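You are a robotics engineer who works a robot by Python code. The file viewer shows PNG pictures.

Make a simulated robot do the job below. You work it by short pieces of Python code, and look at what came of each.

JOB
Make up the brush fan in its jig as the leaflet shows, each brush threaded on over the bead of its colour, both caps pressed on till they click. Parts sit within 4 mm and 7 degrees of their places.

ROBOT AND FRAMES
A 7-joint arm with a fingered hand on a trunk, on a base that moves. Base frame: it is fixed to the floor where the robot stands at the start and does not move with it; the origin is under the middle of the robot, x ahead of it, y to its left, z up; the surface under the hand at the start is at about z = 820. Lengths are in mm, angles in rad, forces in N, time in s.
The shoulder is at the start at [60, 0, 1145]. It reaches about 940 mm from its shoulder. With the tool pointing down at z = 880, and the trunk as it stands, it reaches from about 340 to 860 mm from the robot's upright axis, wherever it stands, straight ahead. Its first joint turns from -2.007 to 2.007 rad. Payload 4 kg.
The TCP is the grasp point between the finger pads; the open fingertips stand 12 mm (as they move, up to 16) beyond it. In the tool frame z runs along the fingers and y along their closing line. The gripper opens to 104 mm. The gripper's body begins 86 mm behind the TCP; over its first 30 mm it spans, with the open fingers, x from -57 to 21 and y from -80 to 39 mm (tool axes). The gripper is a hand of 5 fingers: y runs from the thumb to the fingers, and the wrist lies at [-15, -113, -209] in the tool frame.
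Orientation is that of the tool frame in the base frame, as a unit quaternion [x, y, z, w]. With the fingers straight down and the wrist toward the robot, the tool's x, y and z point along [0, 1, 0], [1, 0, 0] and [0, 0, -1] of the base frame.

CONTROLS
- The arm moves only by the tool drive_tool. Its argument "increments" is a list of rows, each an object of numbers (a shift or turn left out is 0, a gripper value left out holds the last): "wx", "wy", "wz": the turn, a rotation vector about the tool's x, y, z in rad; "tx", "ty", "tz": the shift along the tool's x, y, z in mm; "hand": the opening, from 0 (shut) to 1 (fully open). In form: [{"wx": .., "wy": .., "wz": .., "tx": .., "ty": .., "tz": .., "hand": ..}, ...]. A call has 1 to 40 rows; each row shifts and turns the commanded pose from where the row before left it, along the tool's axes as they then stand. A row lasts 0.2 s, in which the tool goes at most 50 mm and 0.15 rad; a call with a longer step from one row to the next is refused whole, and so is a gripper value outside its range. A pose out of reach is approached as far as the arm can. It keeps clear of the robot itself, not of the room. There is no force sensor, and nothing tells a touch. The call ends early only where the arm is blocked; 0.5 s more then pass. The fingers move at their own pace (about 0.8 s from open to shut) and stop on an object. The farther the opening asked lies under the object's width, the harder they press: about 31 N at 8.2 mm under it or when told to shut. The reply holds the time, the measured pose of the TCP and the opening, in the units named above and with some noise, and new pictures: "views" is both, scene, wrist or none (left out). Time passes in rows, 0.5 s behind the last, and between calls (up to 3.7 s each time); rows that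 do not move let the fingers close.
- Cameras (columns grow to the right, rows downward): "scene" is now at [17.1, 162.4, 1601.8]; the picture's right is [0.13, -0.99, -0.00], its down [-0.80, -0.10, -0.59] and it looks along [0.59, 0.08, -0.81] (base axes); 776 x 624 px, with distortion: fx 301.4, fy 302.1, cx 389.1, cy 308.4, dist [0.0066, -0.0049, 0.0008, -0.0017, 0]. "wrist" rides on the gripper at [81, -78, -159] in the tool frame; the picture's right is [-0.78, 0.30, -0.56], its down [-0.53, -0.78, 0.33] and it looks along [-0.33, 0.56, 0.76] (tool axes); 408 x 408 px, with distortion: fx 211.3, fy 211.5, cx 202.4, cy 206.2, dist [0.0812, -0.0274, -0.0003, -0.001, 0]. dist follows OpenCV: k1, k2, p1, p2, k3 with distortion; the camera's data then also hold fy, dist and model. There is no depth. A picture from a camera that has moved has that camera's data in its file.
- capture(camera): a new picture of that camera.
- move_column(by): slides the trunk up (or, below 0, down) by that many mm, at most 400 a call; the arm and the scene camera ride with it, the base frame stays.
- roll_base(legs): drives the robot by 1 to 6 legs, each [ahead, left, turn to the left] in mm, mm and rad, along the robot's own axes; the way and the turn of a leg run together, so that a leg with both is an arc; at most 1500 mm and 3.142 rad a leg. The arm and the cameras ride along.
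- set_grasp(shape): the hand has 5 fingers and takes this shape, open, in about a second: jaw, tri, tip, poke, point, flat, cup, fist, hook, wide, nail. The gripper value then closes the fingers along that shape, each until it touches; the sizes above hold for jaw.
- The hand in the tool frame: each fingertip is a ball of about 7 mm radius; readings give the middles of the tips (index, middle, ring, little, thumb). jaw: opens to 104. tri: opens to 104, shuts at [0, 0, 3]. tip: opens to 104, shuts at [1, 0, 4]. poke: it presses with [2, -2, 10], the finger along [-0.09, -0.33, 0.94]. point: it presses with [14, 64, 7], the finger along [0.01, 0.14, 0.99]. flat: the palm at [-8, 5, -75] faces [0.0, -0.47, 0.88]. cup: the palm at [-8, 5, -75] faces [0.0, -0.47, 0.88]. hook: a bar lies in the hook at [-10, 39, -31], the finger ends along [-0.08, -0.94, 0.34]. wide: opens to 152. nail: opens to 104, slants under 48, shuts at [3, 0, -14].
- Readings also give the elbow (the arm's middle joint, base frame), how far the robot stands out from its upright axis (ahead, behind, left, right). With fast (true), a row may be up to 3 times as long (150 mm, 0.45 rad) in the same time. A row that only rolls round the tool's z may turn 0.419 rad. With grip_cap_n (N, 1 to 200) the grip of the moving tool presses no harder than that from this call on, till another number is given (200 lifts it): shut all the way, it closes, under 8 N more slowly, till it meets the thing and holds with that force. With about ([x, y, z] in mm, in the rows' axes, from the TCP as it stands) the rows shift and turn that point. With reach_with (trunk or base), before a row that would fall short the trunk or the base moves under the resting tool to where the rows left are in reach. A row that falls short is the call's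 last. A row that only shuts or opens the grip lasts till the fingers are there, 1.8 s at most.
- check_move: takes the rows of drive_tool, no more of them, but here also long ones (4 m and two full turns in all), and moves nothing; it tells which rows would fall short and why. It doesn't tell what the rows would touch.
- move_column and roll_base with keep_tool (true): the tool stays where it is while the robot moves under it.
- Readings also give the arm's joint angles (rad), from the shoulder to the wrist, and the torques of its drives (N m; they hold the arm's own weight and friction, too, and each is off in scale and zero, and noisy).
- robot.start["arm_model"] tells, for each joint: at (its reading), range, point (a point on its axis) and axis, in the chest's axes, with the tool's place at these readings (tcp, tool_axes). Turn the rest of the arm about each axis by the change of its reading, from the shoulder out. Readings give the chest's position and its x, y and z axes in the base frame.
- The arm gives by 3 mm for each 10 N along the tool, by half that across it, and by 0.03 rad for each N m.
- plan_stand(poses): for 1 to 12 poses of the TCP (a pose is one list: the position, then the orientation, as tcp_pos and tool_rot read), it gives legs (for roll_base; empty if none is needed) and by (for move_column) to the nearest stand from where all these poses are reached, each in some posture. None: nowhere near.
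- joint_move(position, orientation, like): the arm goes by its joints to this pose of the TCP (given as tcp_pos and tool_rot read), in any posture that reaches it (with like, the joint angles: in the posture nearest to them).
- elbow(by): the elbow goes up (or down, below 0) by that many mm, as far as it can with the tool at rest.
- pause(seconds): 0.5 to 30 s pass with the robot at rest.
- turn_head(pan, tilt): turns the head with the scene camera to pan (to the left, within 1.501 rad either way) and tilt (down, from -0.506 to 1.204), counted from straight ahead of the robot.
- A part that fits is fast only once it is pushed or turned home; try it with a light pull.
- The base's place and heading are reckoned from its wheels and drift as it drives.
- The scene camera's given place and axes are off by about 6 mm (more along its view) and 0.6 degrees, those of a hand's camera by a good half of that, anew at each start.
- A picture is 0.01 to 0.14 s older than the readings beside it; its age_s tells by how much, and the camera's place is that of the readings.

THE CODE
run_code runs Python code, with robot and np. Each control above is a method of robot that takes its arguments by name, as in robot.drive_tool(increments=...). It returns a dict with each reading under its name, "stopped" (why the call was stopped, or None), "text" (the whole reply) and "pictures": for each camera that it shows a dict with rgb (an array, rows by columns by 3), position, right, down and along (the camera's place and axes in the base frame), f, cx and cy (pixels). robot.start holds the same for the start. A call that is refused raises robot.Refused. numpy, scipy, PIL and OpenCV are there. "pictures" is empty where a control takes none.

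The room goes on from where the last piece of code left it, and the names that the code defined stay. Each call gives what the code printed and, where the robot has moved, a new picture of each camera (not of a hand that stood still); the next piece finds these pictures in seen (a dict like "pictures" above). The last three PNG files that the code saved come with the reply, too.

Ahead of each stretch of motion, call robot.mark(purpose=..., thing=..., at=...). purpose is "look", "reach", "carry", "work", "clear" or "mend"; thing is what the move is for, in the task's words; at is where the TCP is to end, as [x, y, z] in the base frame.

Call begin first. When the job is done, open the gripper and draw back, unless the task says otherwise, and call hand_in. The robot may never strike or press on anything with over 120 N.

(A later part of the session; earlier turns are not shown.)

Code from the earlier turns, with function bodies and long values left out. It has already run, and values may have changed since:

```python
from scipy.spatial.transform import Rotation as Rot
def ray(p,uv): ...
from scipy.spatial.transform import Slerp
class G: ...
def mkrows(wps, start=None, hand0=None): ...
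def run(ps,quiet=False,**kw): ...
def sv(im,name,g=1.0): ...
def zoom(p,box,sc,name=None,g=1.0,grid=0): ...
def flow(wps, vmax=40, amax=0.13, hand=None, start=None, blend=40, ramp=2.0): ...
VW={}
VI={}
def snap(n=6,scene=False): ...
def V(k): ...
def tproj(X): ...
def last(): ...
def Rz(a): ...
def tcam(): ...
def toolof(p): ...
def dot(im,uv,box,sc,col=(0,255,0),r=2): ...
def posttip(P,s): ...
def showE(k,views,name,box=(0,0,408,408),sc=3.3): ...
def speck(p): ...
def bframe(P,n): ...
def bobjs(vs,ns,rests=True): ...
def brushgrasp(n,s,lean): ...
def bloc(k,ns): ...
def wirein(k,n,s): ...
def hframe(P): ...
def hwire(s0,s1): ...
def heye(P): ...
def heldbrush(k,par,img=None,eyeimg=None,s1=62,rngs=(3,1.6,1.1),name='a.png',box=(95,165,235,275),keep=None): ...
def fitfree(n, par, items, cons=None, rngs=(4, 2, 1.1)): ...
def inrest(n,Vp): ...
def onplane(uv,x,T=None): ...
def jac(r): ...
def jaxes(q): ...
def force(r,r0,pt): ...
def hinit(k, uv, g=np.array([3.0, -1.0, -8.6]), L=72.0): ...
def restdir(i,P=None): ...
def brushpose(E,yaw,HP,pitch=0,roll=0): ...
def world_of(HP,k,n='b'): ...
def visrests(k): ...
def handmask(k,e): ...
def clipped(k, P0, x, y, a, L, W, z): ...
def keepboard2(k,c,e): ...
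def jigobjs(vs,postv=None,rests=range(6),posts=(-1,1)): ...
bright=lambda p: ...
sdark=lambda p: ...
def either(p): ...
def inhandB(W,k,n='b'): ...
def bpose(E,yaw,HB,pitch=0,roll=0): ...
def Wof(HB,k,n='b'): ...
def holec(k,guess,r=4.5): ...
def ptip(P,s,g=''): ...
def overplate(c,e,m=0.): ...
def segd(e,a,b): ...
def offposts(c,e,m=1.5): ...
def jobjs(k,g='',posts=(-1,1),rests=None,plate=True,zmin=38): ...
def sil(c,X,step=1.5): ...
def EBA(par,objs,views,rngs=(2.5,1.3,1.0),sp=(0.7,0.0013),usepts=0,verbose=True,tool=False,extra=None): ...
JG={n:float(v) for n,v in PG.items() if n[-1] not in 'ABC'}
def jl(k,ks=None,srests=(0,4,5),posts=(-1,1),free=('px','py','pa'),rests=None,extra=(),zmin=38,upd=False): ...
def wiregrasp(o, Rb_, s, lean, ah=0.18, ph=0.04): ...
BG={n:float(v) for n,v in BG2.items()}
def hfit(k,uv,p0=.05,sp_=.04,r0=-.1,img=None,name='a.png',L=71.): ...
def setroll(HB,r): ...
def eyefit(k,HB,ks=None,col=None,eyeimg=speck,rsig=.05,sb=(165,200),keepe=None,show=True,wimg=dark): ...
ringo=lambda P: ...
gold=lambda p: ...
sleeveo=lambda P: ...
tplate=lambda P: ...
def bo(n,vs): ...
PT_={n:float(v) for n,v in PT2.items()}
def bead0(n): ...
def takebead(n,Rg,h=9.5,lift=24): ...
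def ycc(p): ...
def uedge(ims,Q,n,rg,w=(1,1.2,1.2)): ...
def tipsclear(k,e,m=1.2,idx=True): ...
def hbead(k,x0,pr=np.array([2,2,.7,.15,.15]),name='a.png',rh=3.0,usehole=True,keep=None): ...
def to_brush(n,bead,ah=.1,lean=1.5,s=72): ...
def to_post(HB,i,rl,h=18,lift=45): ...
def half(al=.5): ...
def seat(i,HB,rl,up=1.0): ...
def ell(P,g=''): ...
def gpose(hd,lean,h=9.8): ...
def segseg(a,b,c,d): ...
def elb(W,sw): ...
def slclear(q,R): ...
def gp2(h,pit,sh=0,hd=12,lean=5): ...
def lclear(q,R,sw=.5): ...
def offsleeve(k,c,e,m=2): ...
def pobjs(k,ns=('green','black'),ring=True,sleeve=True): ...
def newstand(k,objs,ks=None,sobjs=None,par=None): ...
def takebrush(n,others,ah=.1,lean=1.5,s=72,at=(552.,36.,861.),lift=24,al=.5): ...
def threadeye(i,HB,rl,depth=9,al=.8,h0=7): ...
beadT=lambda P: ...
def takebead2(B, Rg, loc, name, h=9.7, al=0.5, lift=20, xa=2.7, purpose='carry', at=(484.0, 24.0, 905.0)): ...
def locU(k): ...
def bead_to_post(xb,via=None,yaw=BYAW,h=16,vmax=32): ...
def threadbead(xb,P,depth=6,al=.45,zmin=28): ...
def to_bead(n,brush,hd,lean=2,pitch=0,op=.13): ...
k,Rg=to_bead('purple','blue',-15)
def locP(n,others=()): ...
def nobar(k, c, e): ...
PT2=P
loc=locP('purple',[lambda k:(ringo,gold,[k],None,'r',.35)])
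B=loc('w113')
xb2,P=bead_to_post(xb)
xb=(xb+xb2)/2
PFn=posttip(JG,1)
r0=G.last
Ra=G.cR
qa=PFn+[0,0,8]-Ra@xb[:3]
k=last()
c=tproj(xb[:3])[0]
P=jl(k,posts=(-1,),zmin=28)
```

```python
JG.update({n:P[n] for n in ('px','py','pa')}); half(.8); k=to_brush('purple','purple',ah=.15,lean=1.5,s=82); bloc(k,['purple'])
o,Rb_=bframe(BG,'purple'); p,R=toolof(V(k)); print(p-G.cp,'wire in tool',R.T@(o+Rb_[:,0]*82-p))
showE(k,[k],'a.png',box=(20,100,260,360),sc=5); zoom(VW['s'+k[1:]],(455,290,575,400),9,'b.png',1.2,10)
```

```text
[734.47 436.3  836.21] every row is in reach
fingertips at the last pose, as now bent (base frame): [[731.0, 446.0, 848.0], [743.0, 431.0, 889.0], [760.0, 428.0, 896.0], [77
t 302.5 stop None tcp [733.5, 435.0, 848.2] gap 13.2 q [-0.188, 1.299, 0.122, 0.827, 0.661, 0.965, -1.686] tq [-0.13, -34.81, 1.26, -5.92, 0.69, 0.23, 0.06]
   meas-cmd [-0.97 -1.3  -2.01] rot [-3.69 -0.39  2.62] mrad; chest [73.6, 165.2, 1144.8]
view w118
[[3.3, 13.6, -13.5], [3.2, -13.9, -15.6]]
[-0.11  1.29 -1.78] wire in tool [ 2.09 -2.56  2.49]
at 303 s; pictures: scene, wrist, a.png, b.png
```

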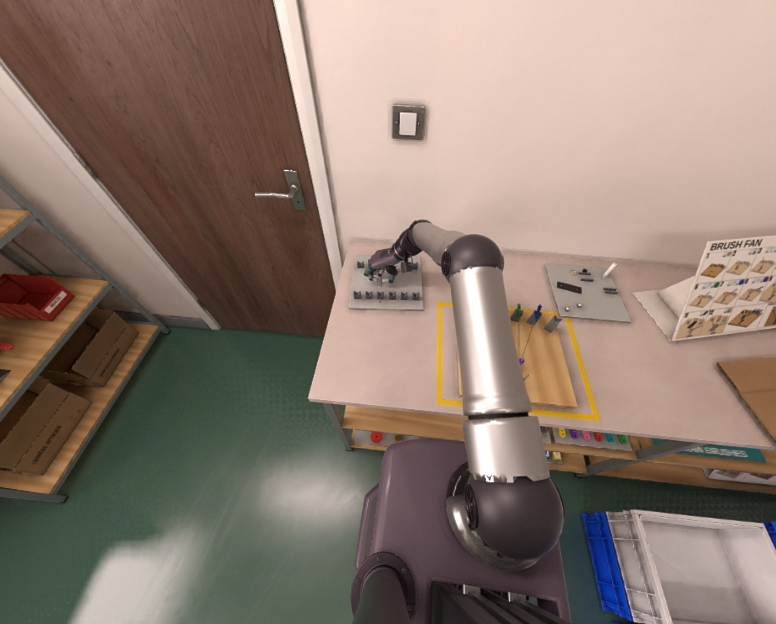

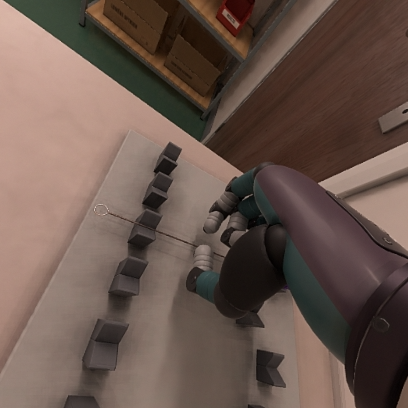

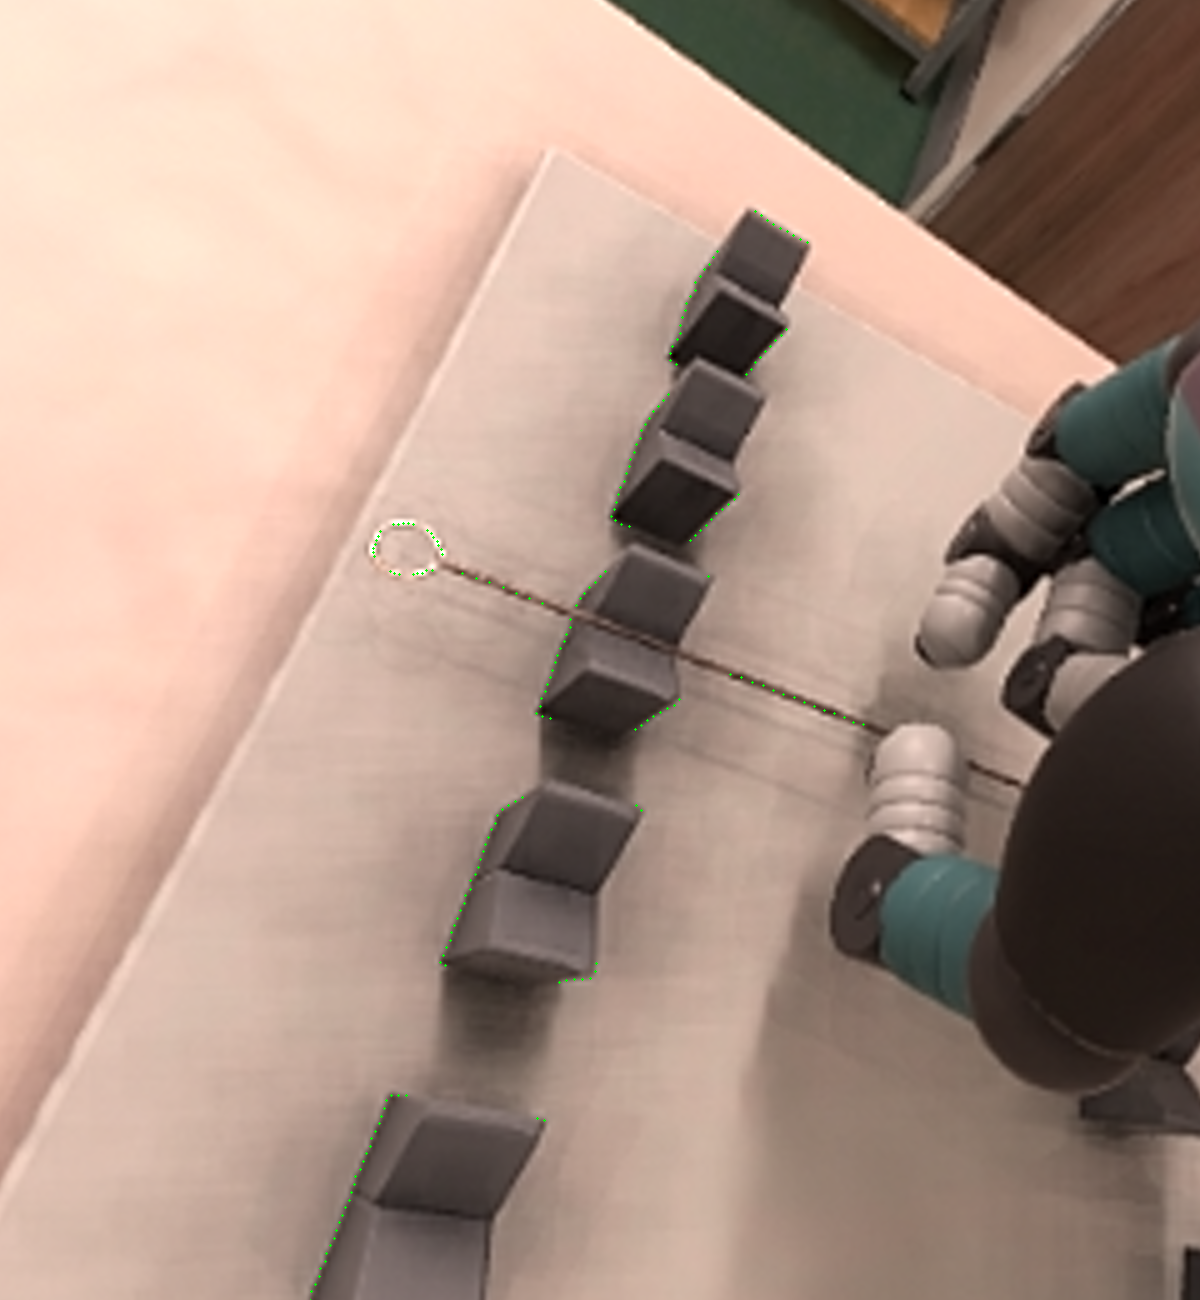

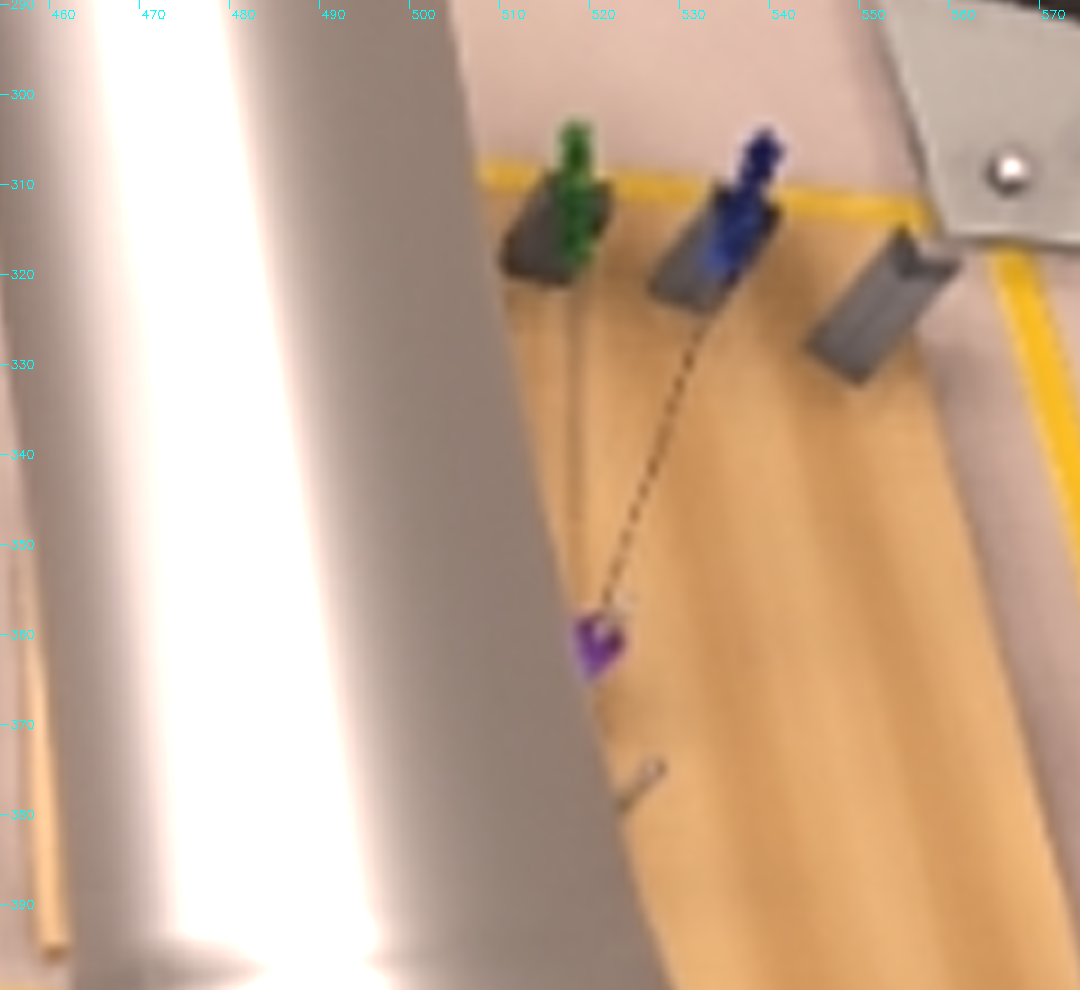

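```python
takebrush('purple',[],ah=.15,lean=1.5,s=82,at=(545.,-27.,890.),al=.45)
```

```text
t 303.7 stop None tcp [732.4, 436.3, 836.5] gap 13.2 q [-0.187, 1.323, 0.126, 0.819, 0.661, 0.953, -1.696] tq [0.38, -35.25, 1.5, -5.86, 0.67, 0.12, -0.05]
   meas-cmd [-2.07 -0.    0.29] rot [-3.63  1.58  4.64] mrad; chest [73.7, 165.2, 1144.8]
(array([-0.52, -0.01, -0.03]), 3.8481784530055663)
view w119
wire in tool [  1.66  -2.19 -10.24]
t 304.9 stop None tcp [733.4, 435.4, 836.5] gap 0.0 q [-0.187, 1.321, 0.126, 0.819, 0.661, 0.955, -1.696] tq [-0.25, -34.61, 1.09, -5.14, 0.54, 0.22, 0.07]
   meas-cmd [-1.07 -0.9   0.29] rot [-5.72 -2.36  2.62] mrad; chest [73.5, 165.2, 1144.8]
[[5.5, 2.5, -13.7], [-8.2, -4.0, -49.6], [-25.7, -7.4, -57.7], [-36.1, -8.1, -63.7], [2.5, -8.6, -16.2]]
view w120
t 306.4 stop None tcp [733.2, 435.8, 859.6] gap 0.0 q [-0.197, 1.274, 0.101, 0.84, 0.679, 0.979, -1.682] tq [-0.03, -36.15, 1.14, -5.55, 0.65, 0.24, 0.09]
   meas-cmd [-1.27 -0.5  -0.61] rot [-5.72 -2.36  2.62] mrad; chest [73.6, 165.2, 1144.8]
[[4.8, 3.0, -13.8], [2.5, -7.6, -15.7]]
view w121
at 306 s; pictures: scene, wrist, b.png
```

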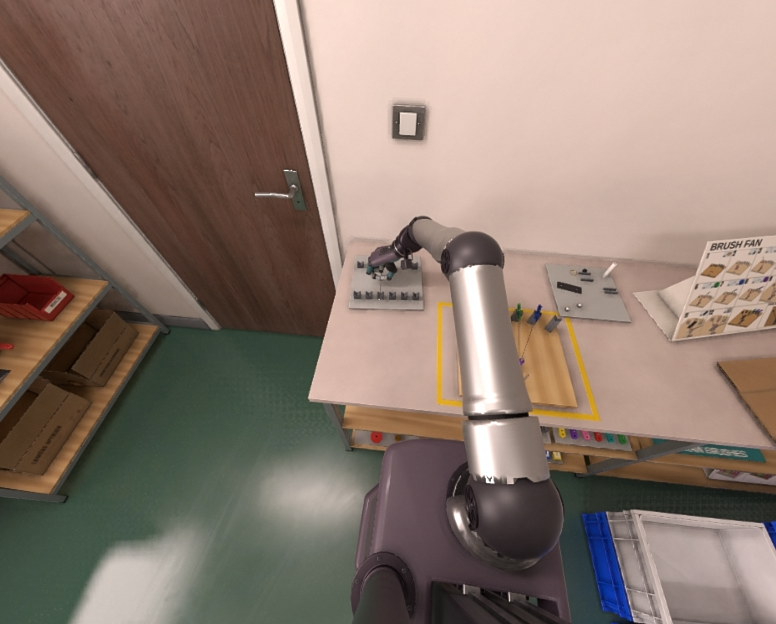

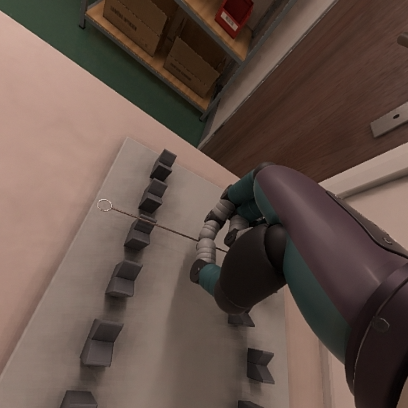

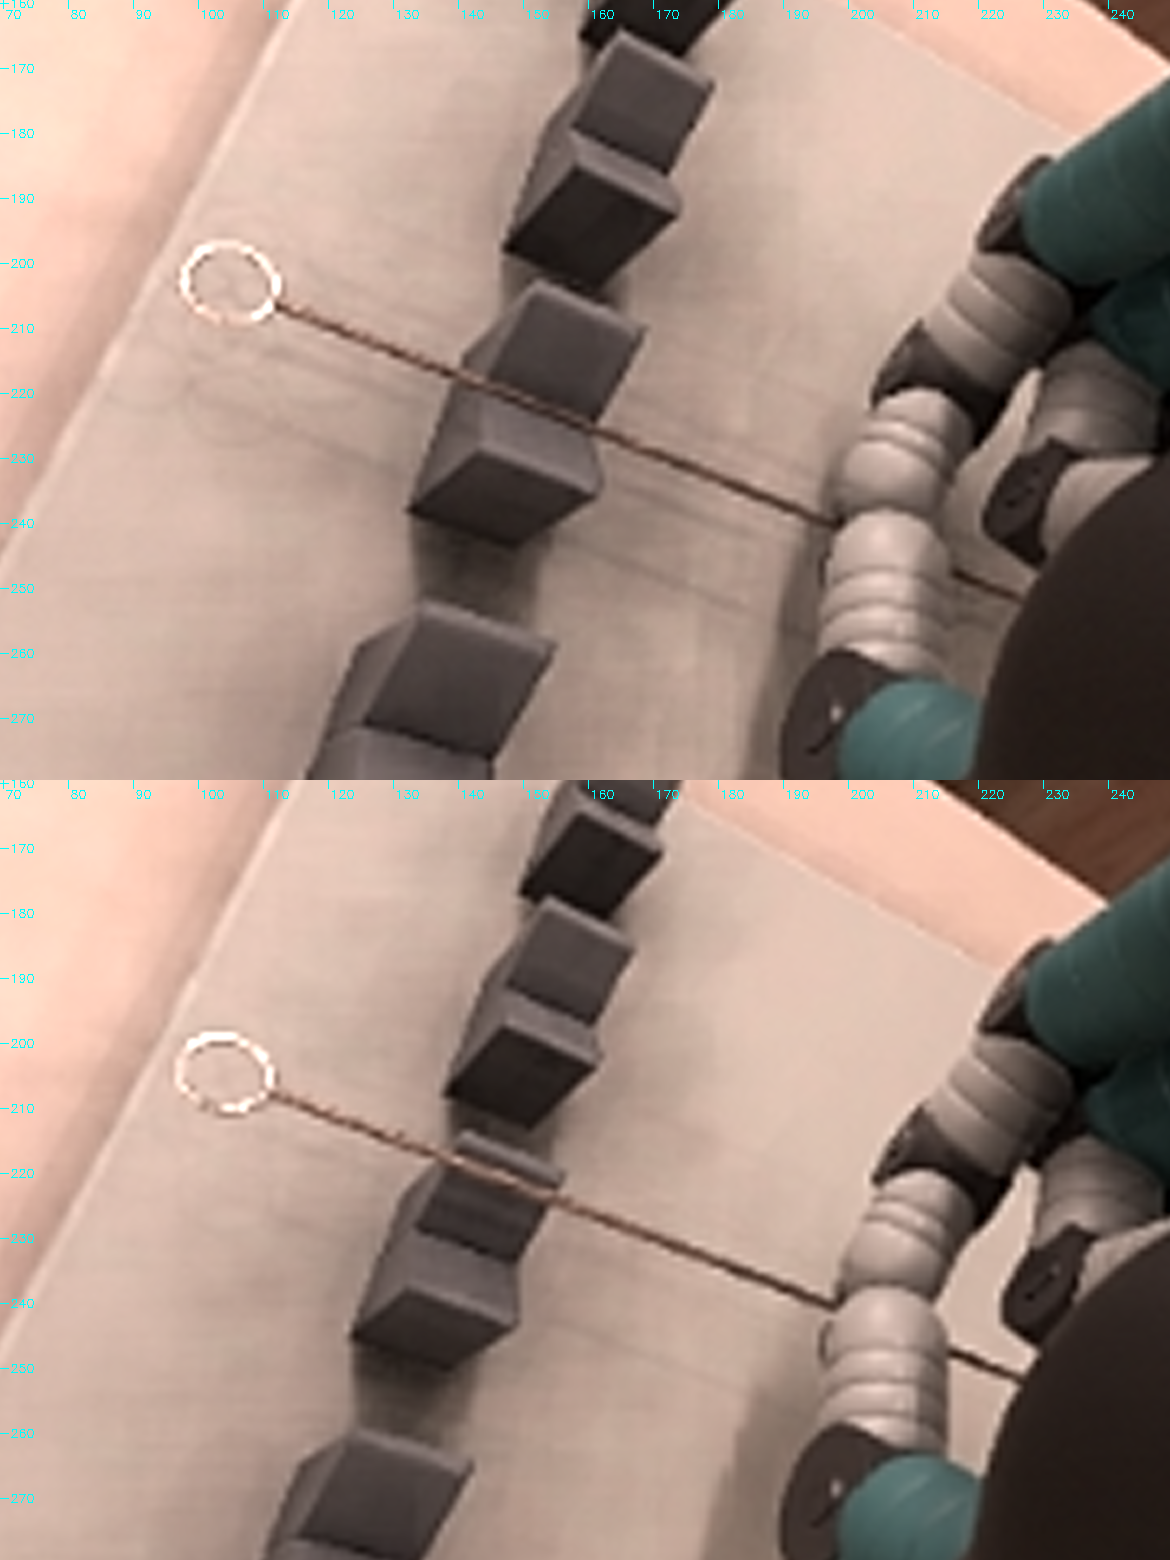

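```python
k=last(); HB=hfit(k,(104,204.4),p0=.03,sp_=.03,r0=0.03,img=speck,L=82.,name='c.png'); print(Wof(HB,k))
rl=0.; i=5
k=to_post(HB,i,rl,h=20); ks='s'+k[1:]
im=zoom(VW[k],(60,170,240,290),8,None,1.4,10); dot(im,tproj(HB[0]),(60,170),8,r=4); sv(im,'a.png')
```

```text
{'Re': 4.23, 'y': -2.117, 'z': -9.782, 's': 83.971, 'a': 0.157, 'p': 0.028, 'r': -0.077} eye [ 82.91 -15.21  -7.39] sd {'y': 0.171, 'z': 0.33, 's': 0.08, 'a': 0.008, 'p': 0.018, 'r': 0.048}
eye to grip 80.7315256743254
{'bx': np.float64(651.0457343451811), 'by': np.float64(425.44050591590724), 'bz': np.float64(868.9805608961899), 'ba': np.float64(0.12029191818582541), 'bp': np.float64(0.01032678514896146), 'br': np.float64(-0.055224501465992365), 'Re': 4.25}
[548.41 -25.9  928.07] [[-0.68  0.73  0.03]
 [ 0.73  0.67  0.08]
 [ 0.04  0.07 -1.  ]]
t 311.5 stop None tcp [549.1, -27.5, 926.9] gap 0.0 q [0.71, 0.737, -0.023, 1.751, 1.018, 0.913, -2.211] tq [0.36, -24.46, 0.67, -3.65, 0.65, 0.5, -0.01]
   meas-cmd [ 0.69 -1.6  -1.17] rot [ 1.51 -7.17  0.6 ] mrad; chest [71.9, 163.3, 1144.9]
view w122
[[3.5, 1.9, -13.9], [2.5, -7.6, -15.7]]
at 311 s; pictures: scene, wrist, c.png, a.png
```

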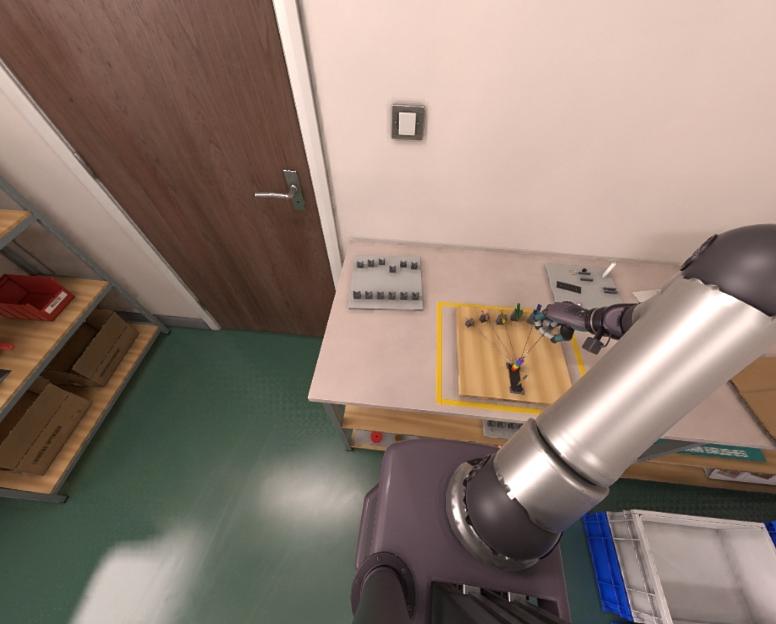

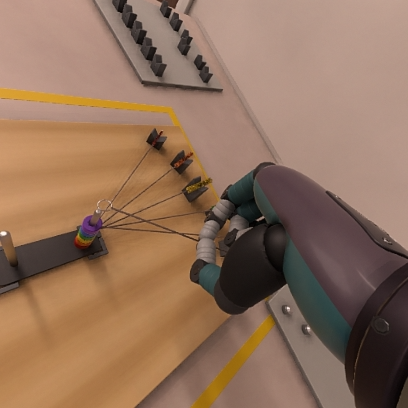

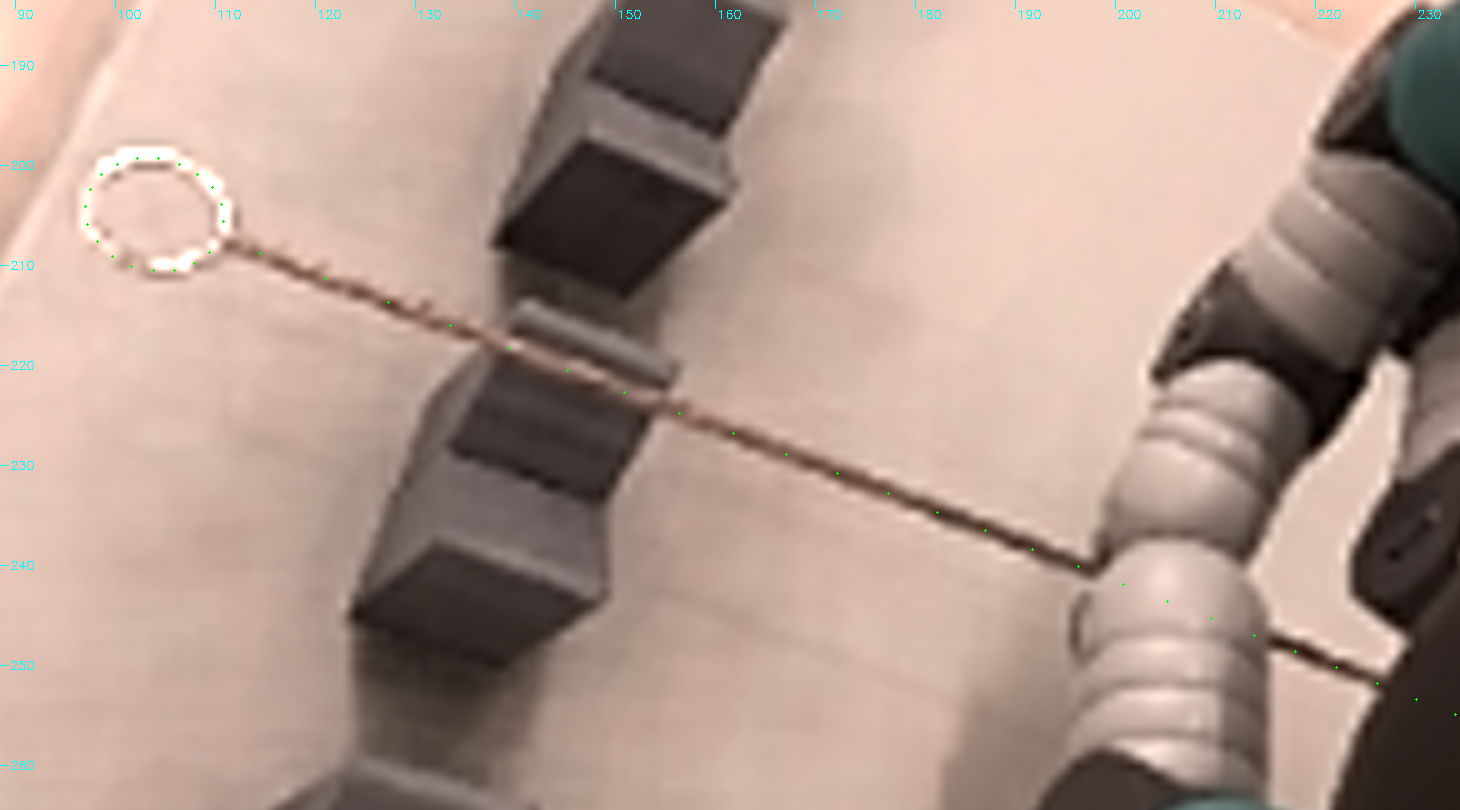

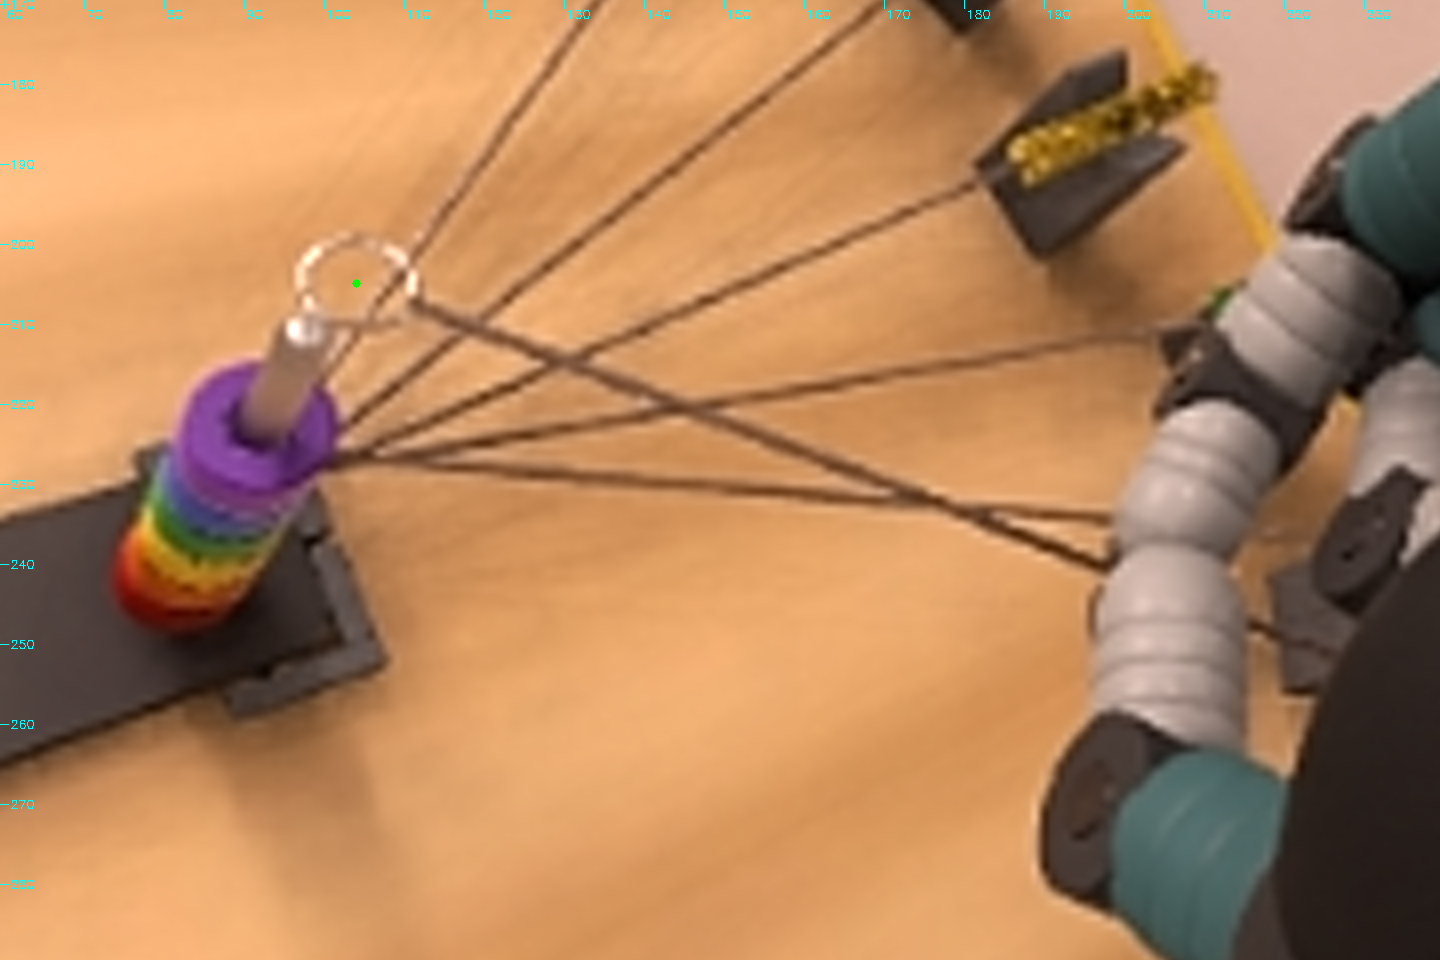

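```python
c=tproj(HB[0])[0]; VI[k]['mask']=[(c,c,8),(c,(200,241),3)]
P=jl(k,ks,srests=(0,1),zmin=16,posts=(-1,1))
showE(k,[k,ks],'b.png')
W2,HB2=eyefit(k,HB,ks,None,rsig=.08)
```

```text
tcp [548.1  -28.12 925.95] -cmd [-0.31 -2.22 -2.12] dv [-2.01 -1.21 -0.37  2.18  0.07 -2.6 ] {'px': np.float64(-0.375), 'py': np.float64(0.157), 'pa': np.float64(0.002)} rms 0.57 far post [480.48  24.36 917.67]
{'bx': np.float64(481.251), 'by': np.float64(22.58), 'bz': np.float64(933.446), 'ba': np.float64(-0.681), 'bp': np.float64(0.022), 'br': np.float64(-0.01)} [0.23 0.27 0.65 0.01 0.01 0.05]
eye in tool [ 82.81 -14.48  -5.4 ]
at 311 s; pictures: b.png, a.png
```

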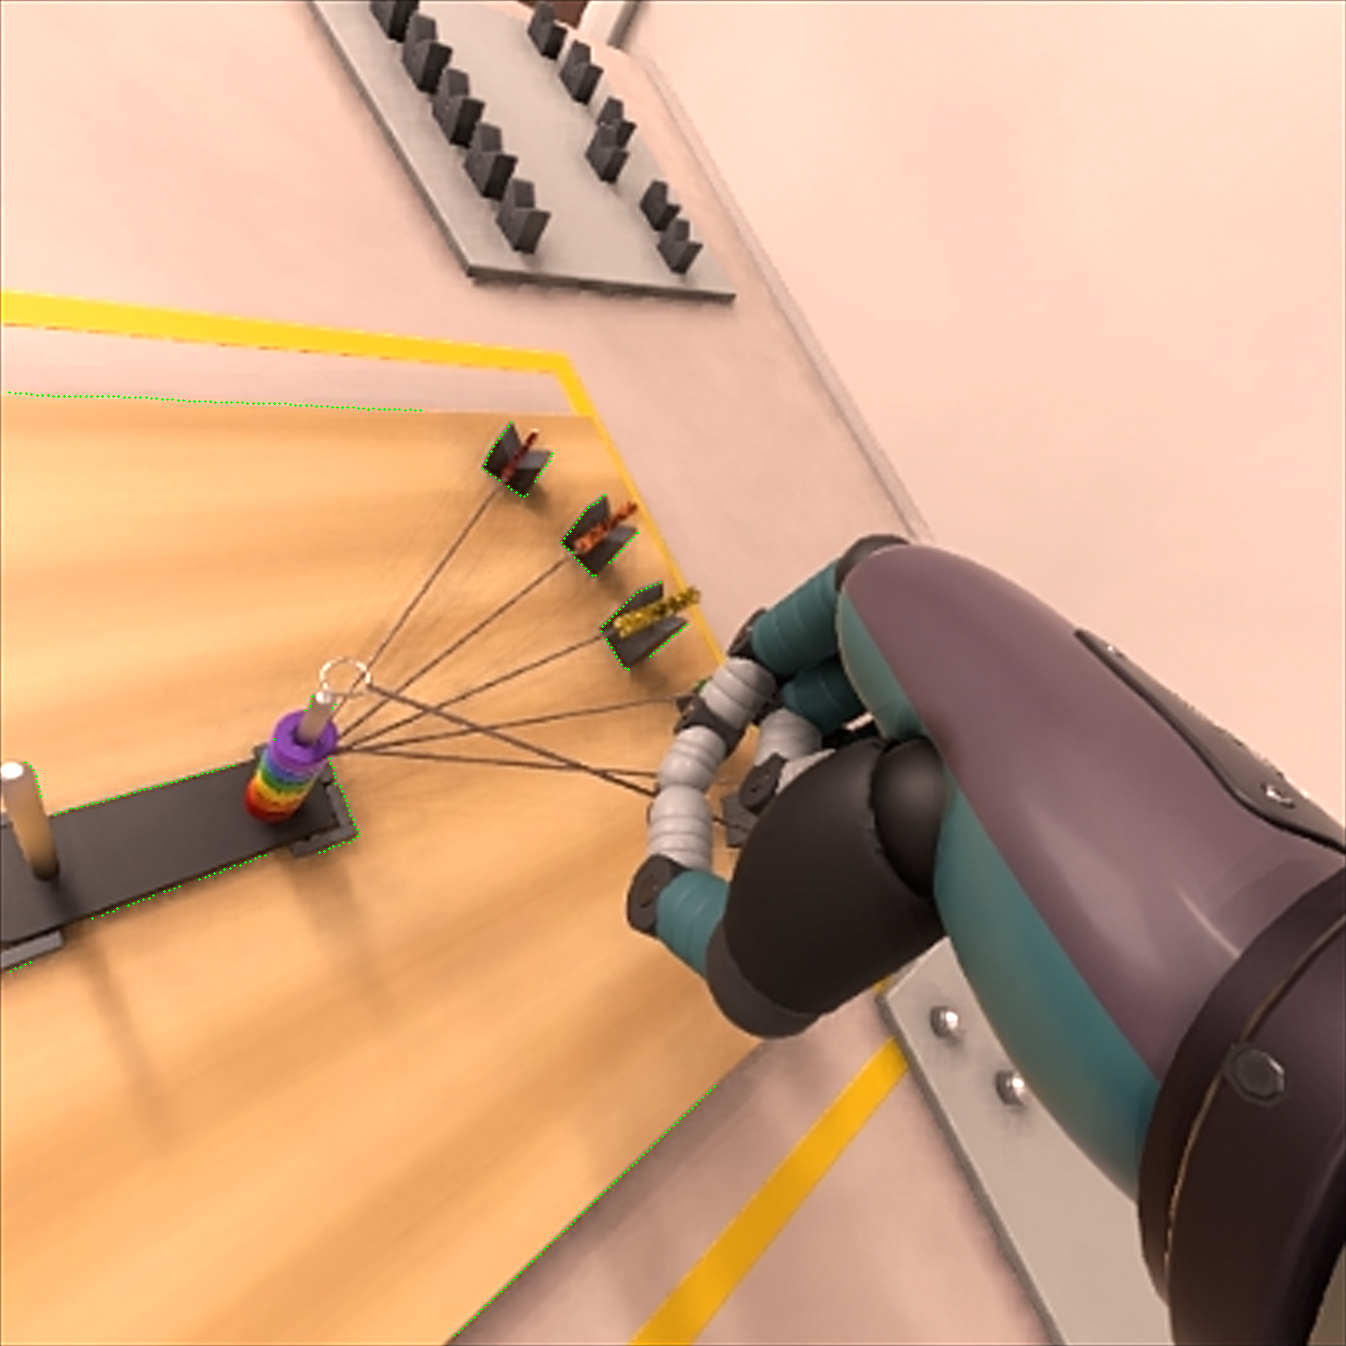

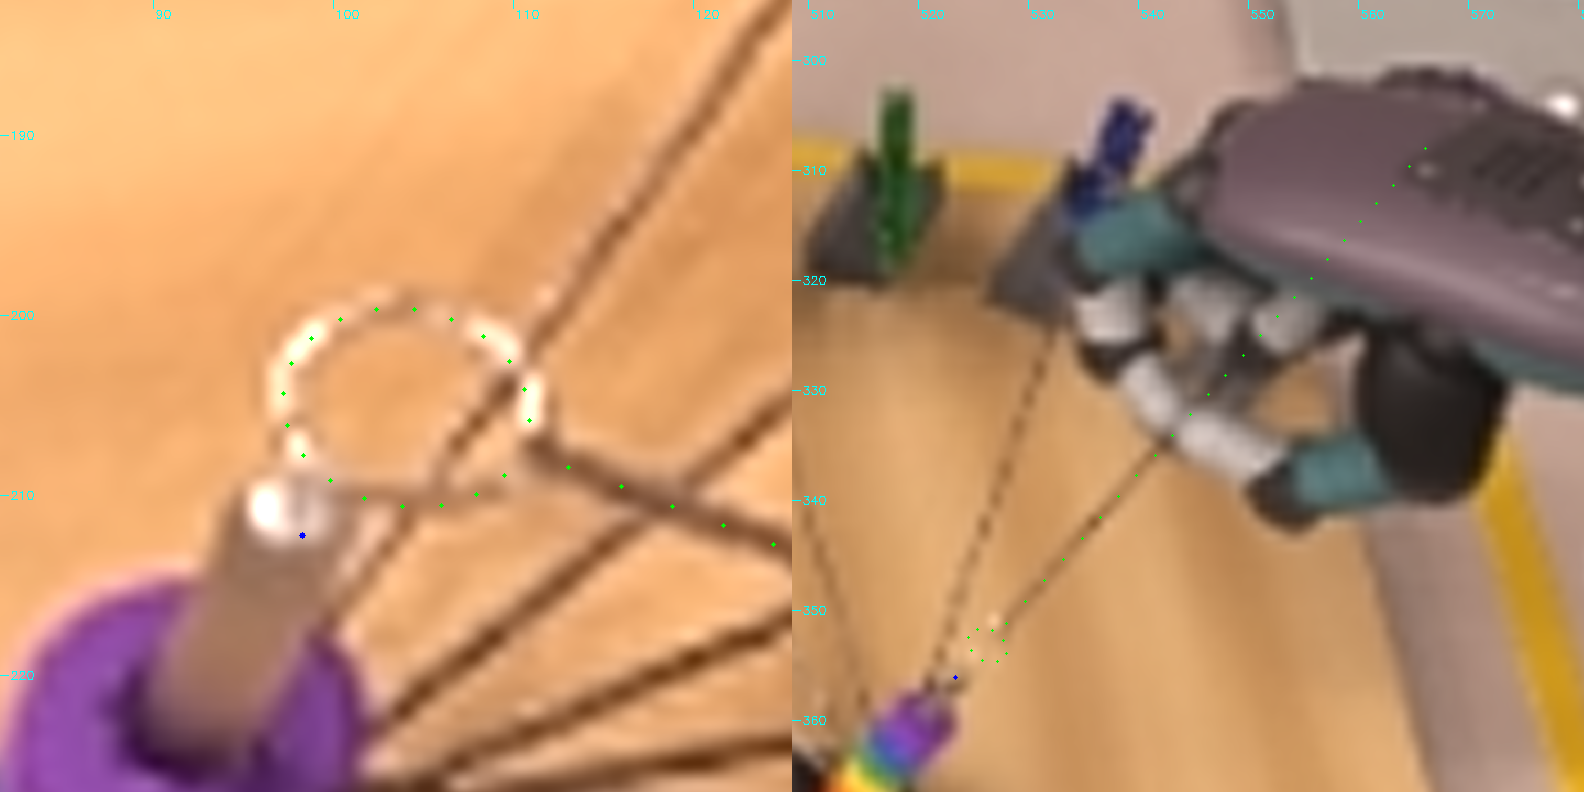

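```python
HB=((HB[0]+HB2[0])/2,Slerp([0,1],Rot.from_matrix([HB[1],HB2[1]]))(.5).as_matrix()); JG.update({n:P[n] for n in ('px','py','pa')}); PFn=posttip(JG,1)
threadeye(5,HB,0.,depth=7,al=.5,h0=7)
```

```text
t 313.6 stop None tcp [549.0, -27.8, 901.2] gap 0.0 q [0.705, 0.801, -0.03, 1.738, 1.052, 0.904, -2.265] tq [0.4, -25.03, 0.73, -3.27, 0.61, 0.57, -0.04]
   meas-cmd [ 1.1  -2.24 -0.02] rot [ 1.29 -7.22  7.11] mrad; chest [72.0, 163.3, 1144.5]
view w123
tcp [548.25 -26.37 901.06] -cmd [ 0.35 -0.81 -0.16] dv [-0.24  0.53  0.24  2.95  0.37 -1.49] {'px': np.float64(-0.015), 'py': np.float64(-0.092), 'pa': np.float64(0.0)} rms 0.52 far post [480.47  24.27 917.67]
eye [480.64  23.34 910.27] post [480.48  24.36 917.67]
at 314 s; pictures: scene, wrist, a.png
```

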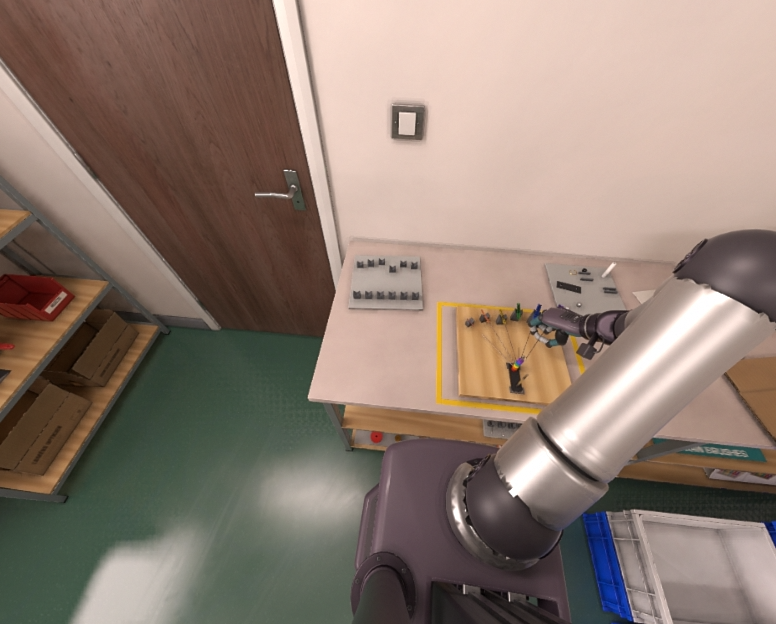

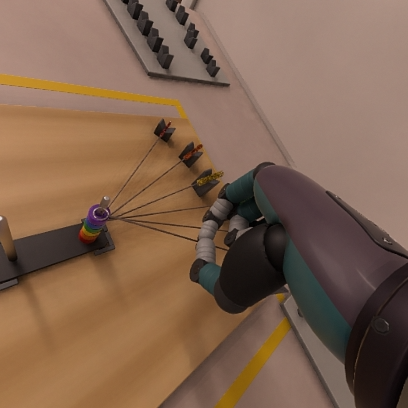

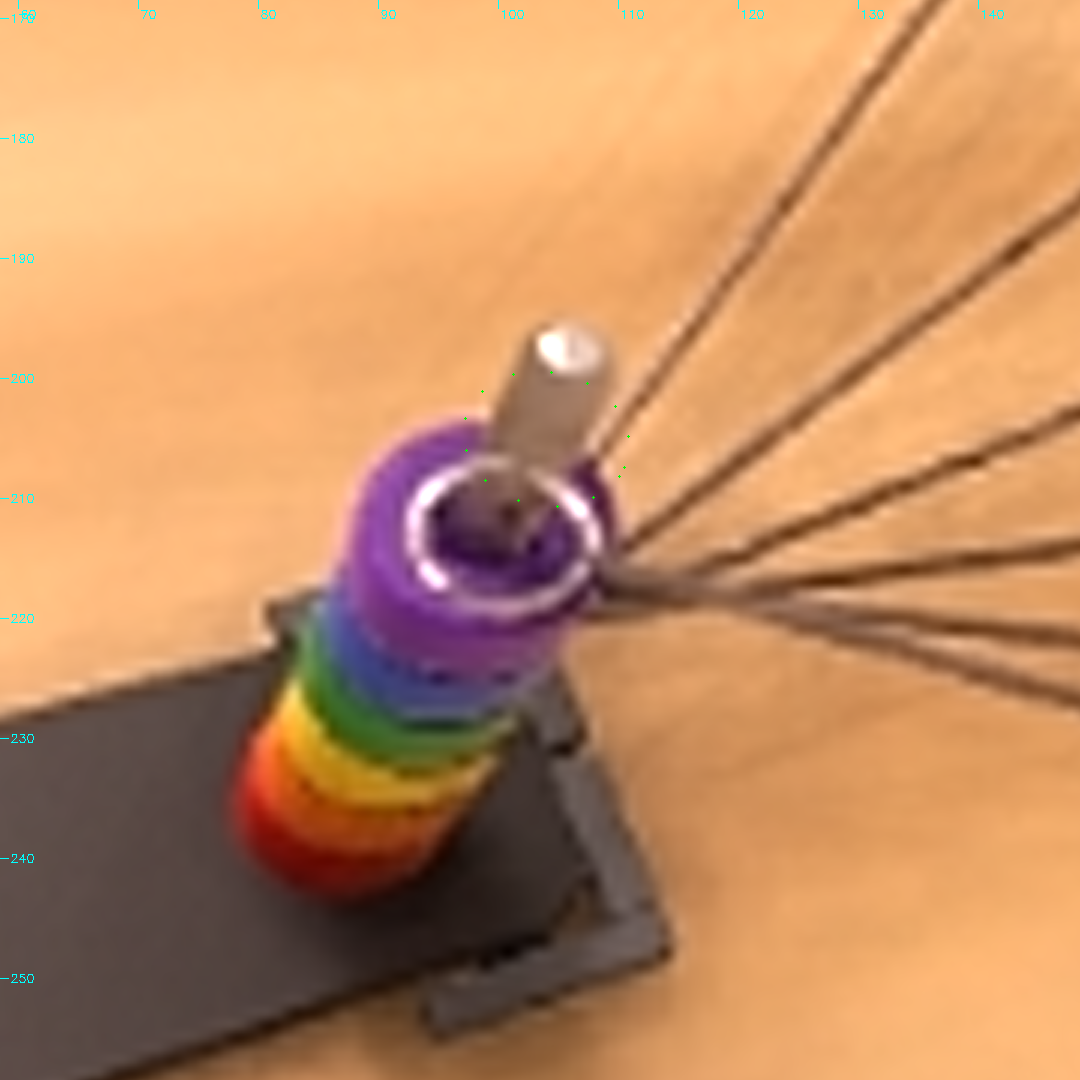

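```python
k=last(); ks='s'+k[1:]
def reswing(HB,uv):
    T=tcam(); d=np.ravel(ray(T,uv)); e=T['position']+d*(HB[0][2]-T['position'][2])/d[2]; g=np.array([3.3,-2.,-9.7])
    da=np.arctan2(e[1]-g[1],e[0]-g[0])-np.arctan2(HB[0][1]-g[1],HB[0][0]-g[0]); print(e,da); return (e,Rz(da)@HB[1])
HB=reswing(HB,(100.5,213.)); print(G.last['fingertips'][::4])
W2,HB2=eyefit(k,HB,None,None,rsig=.08,eyeimg=bright,show=False); HB=(HB[0],HB[1])
half(.85); a=bpose(PFn+[0,0,10],restdir(5,PFn),HB,roll=0.); p0=G.cp.copy()
robot.mark(purpose='mend',thing='purple brush',at=[float(v) for v in a[0]])
run(flow([(p0+[0,0,15],None),a],vmax=7,amax=.04,blend=3,ramp=1.5))
snap(n=8,scene=True); k=last(); ks='s'+k[1:]; c=tproj(HB[0])[0]; VI[k]['mask']=[(c,c,9),(c,(200,241),3)]
P=jl(k,ks,srests=(0,1),zmin=16,posts=(-1,))
W2,HB2=eyefit(k,HB,ks,None,rsig=.08)
```

```text
[ 81.78 -21.02  -6.39] -0.07769183301600188
[[4.7, 1.9, -14.1], [2.8, -8.4, -15.6]]
{'bx': np.float64(476.543), 'by': np.float64(17.993), 'bz': np.float64(910.42), 'ba': np.float64(-0.588), 'bp': np.float64(0.003), 'br': np.float64(0.031)} [0.43 0.55 1.44 0.01 0.02 0.06]
eye in tool [ 81.77 -21.45  -7.17]
t 315.2 stop None tcp [547.3, -27.7, 918.6] gap 0.0 q [0.695, 0.744, -0.038, 1.773, 1.068, 0.878, -2.192] tq [-0.58, -25.45, 0.21, -3.53, 0.62, 0.53, 0.07]
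   meas-cmd [-0.64 -1.75  0.41] rot [-1.85  3.76  1.92] mrad; chest [71.9, 163.3, 1144.5]
view w124
tcp [547.04 -26.32 917.57] -cmd [-0.9  -0.37 -0.61] dv [-0.67 -0.96 -0.84  2.42  0.3  -1.07] {'px': np.float64(-0.089), 'py': np.float64(0.016), 'pa': np.float64(-0.004)} rms 0.56 far post [480.4   24.28 917.67]
{'bx': np.float64(480.254), 'by': np.float64(24.673), 'bz': np.float64(926.578), 'ba': np.float64(-0.674), 'bp': np.float64(-0.0), 'br': np.float64(0.095)} [0.22 0.26 0.68 0.01 0.02 0.08]
eye in tool [ 81.89 -20.12  -5.5 ]
at 315 s; pictures: scene, wrist, a.png
```

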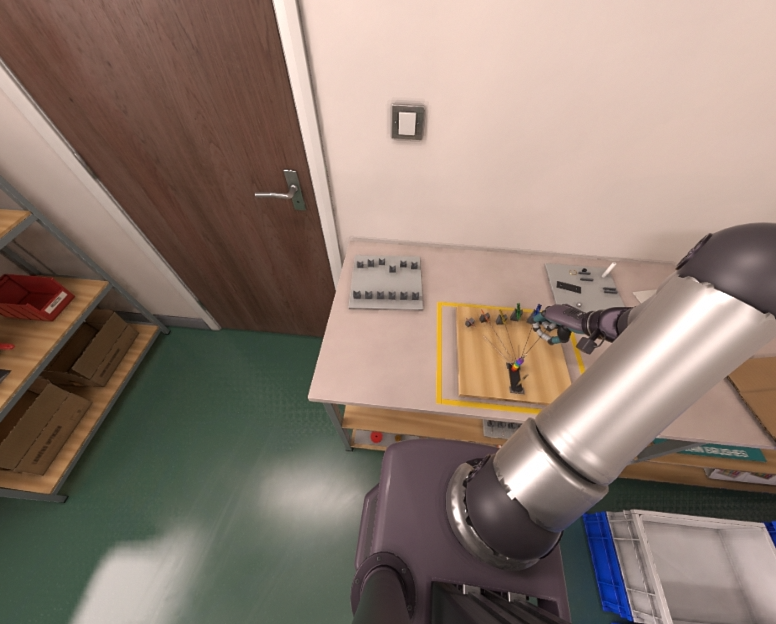

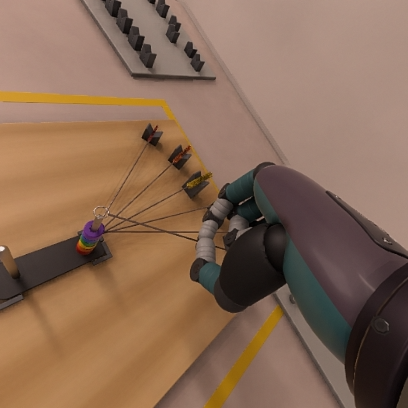

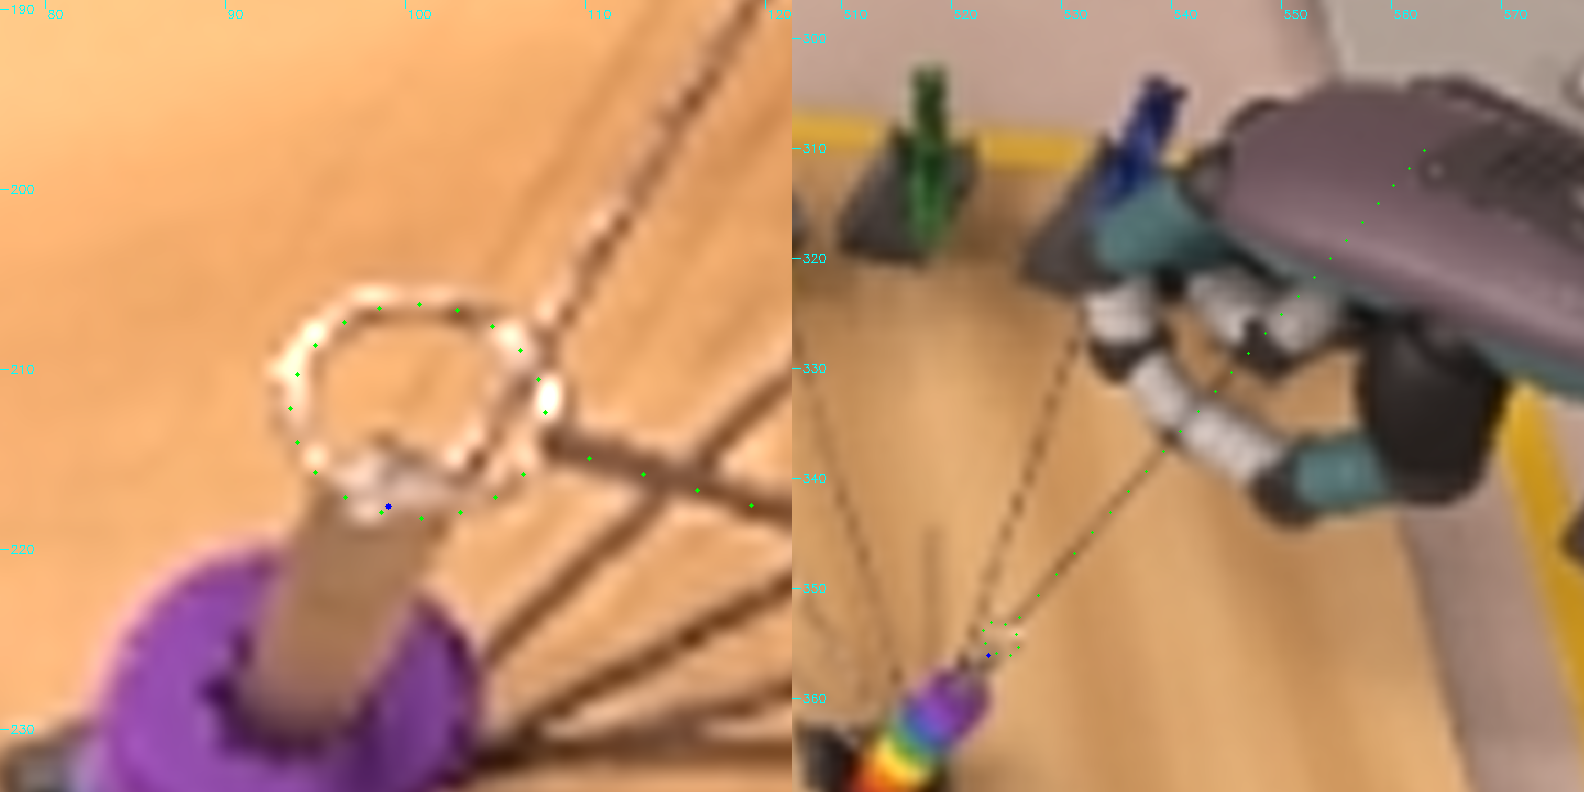

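```python
HB=(HB2[0]*.7+HB[0]*.3,Slerp([0,1],Rot.from_matrix([HB[1],HB2[1]]))(.5).as_matrix()); JG.update({n:P[n] for n in ('px','py','pa')}); PFn=posttip(JG,1)+[-.2,.2,0]
robot.mark(purpose='carry',thing='purple brush',at=[548.,-26.,890.])
threadeye(5,HB,0.03,depth=6,al=.6,h0=5.5)
```

```text
t 316.9 stop None tcp [547.9, -27.4, 902.6] gap 0.0 q [0.691, 0.775, -0.033, 1.772, 1.077, 0.841, -2.213] tq [0.4, -24.59, 0.54, -3.87, 0.53, 0.66, -0.04]
   meas-cmd [ 0.71 -1.1   0.05] rot [-2.35  4.02 -1.67] mrad; chest [72.0, 163.3, 1144.5]
view w125
tcp [547.09 -26.49 902.29] -cmd [-0.1  -0.19 -0.26] dv [ 0.12 -0.24 -0.32  2.21  0.52 -1.43] {'px': np.float64(-0.045), 'py': np.float64(-0.022), 'pa': np.float64(-0.0)} rms 0.50 far post [480.35  24.25 917.67]
eye [480.29  24.51 911.57] post [480.2   24.48 917.67]
at 317 s; pictures: scene, wrist, a.png
```

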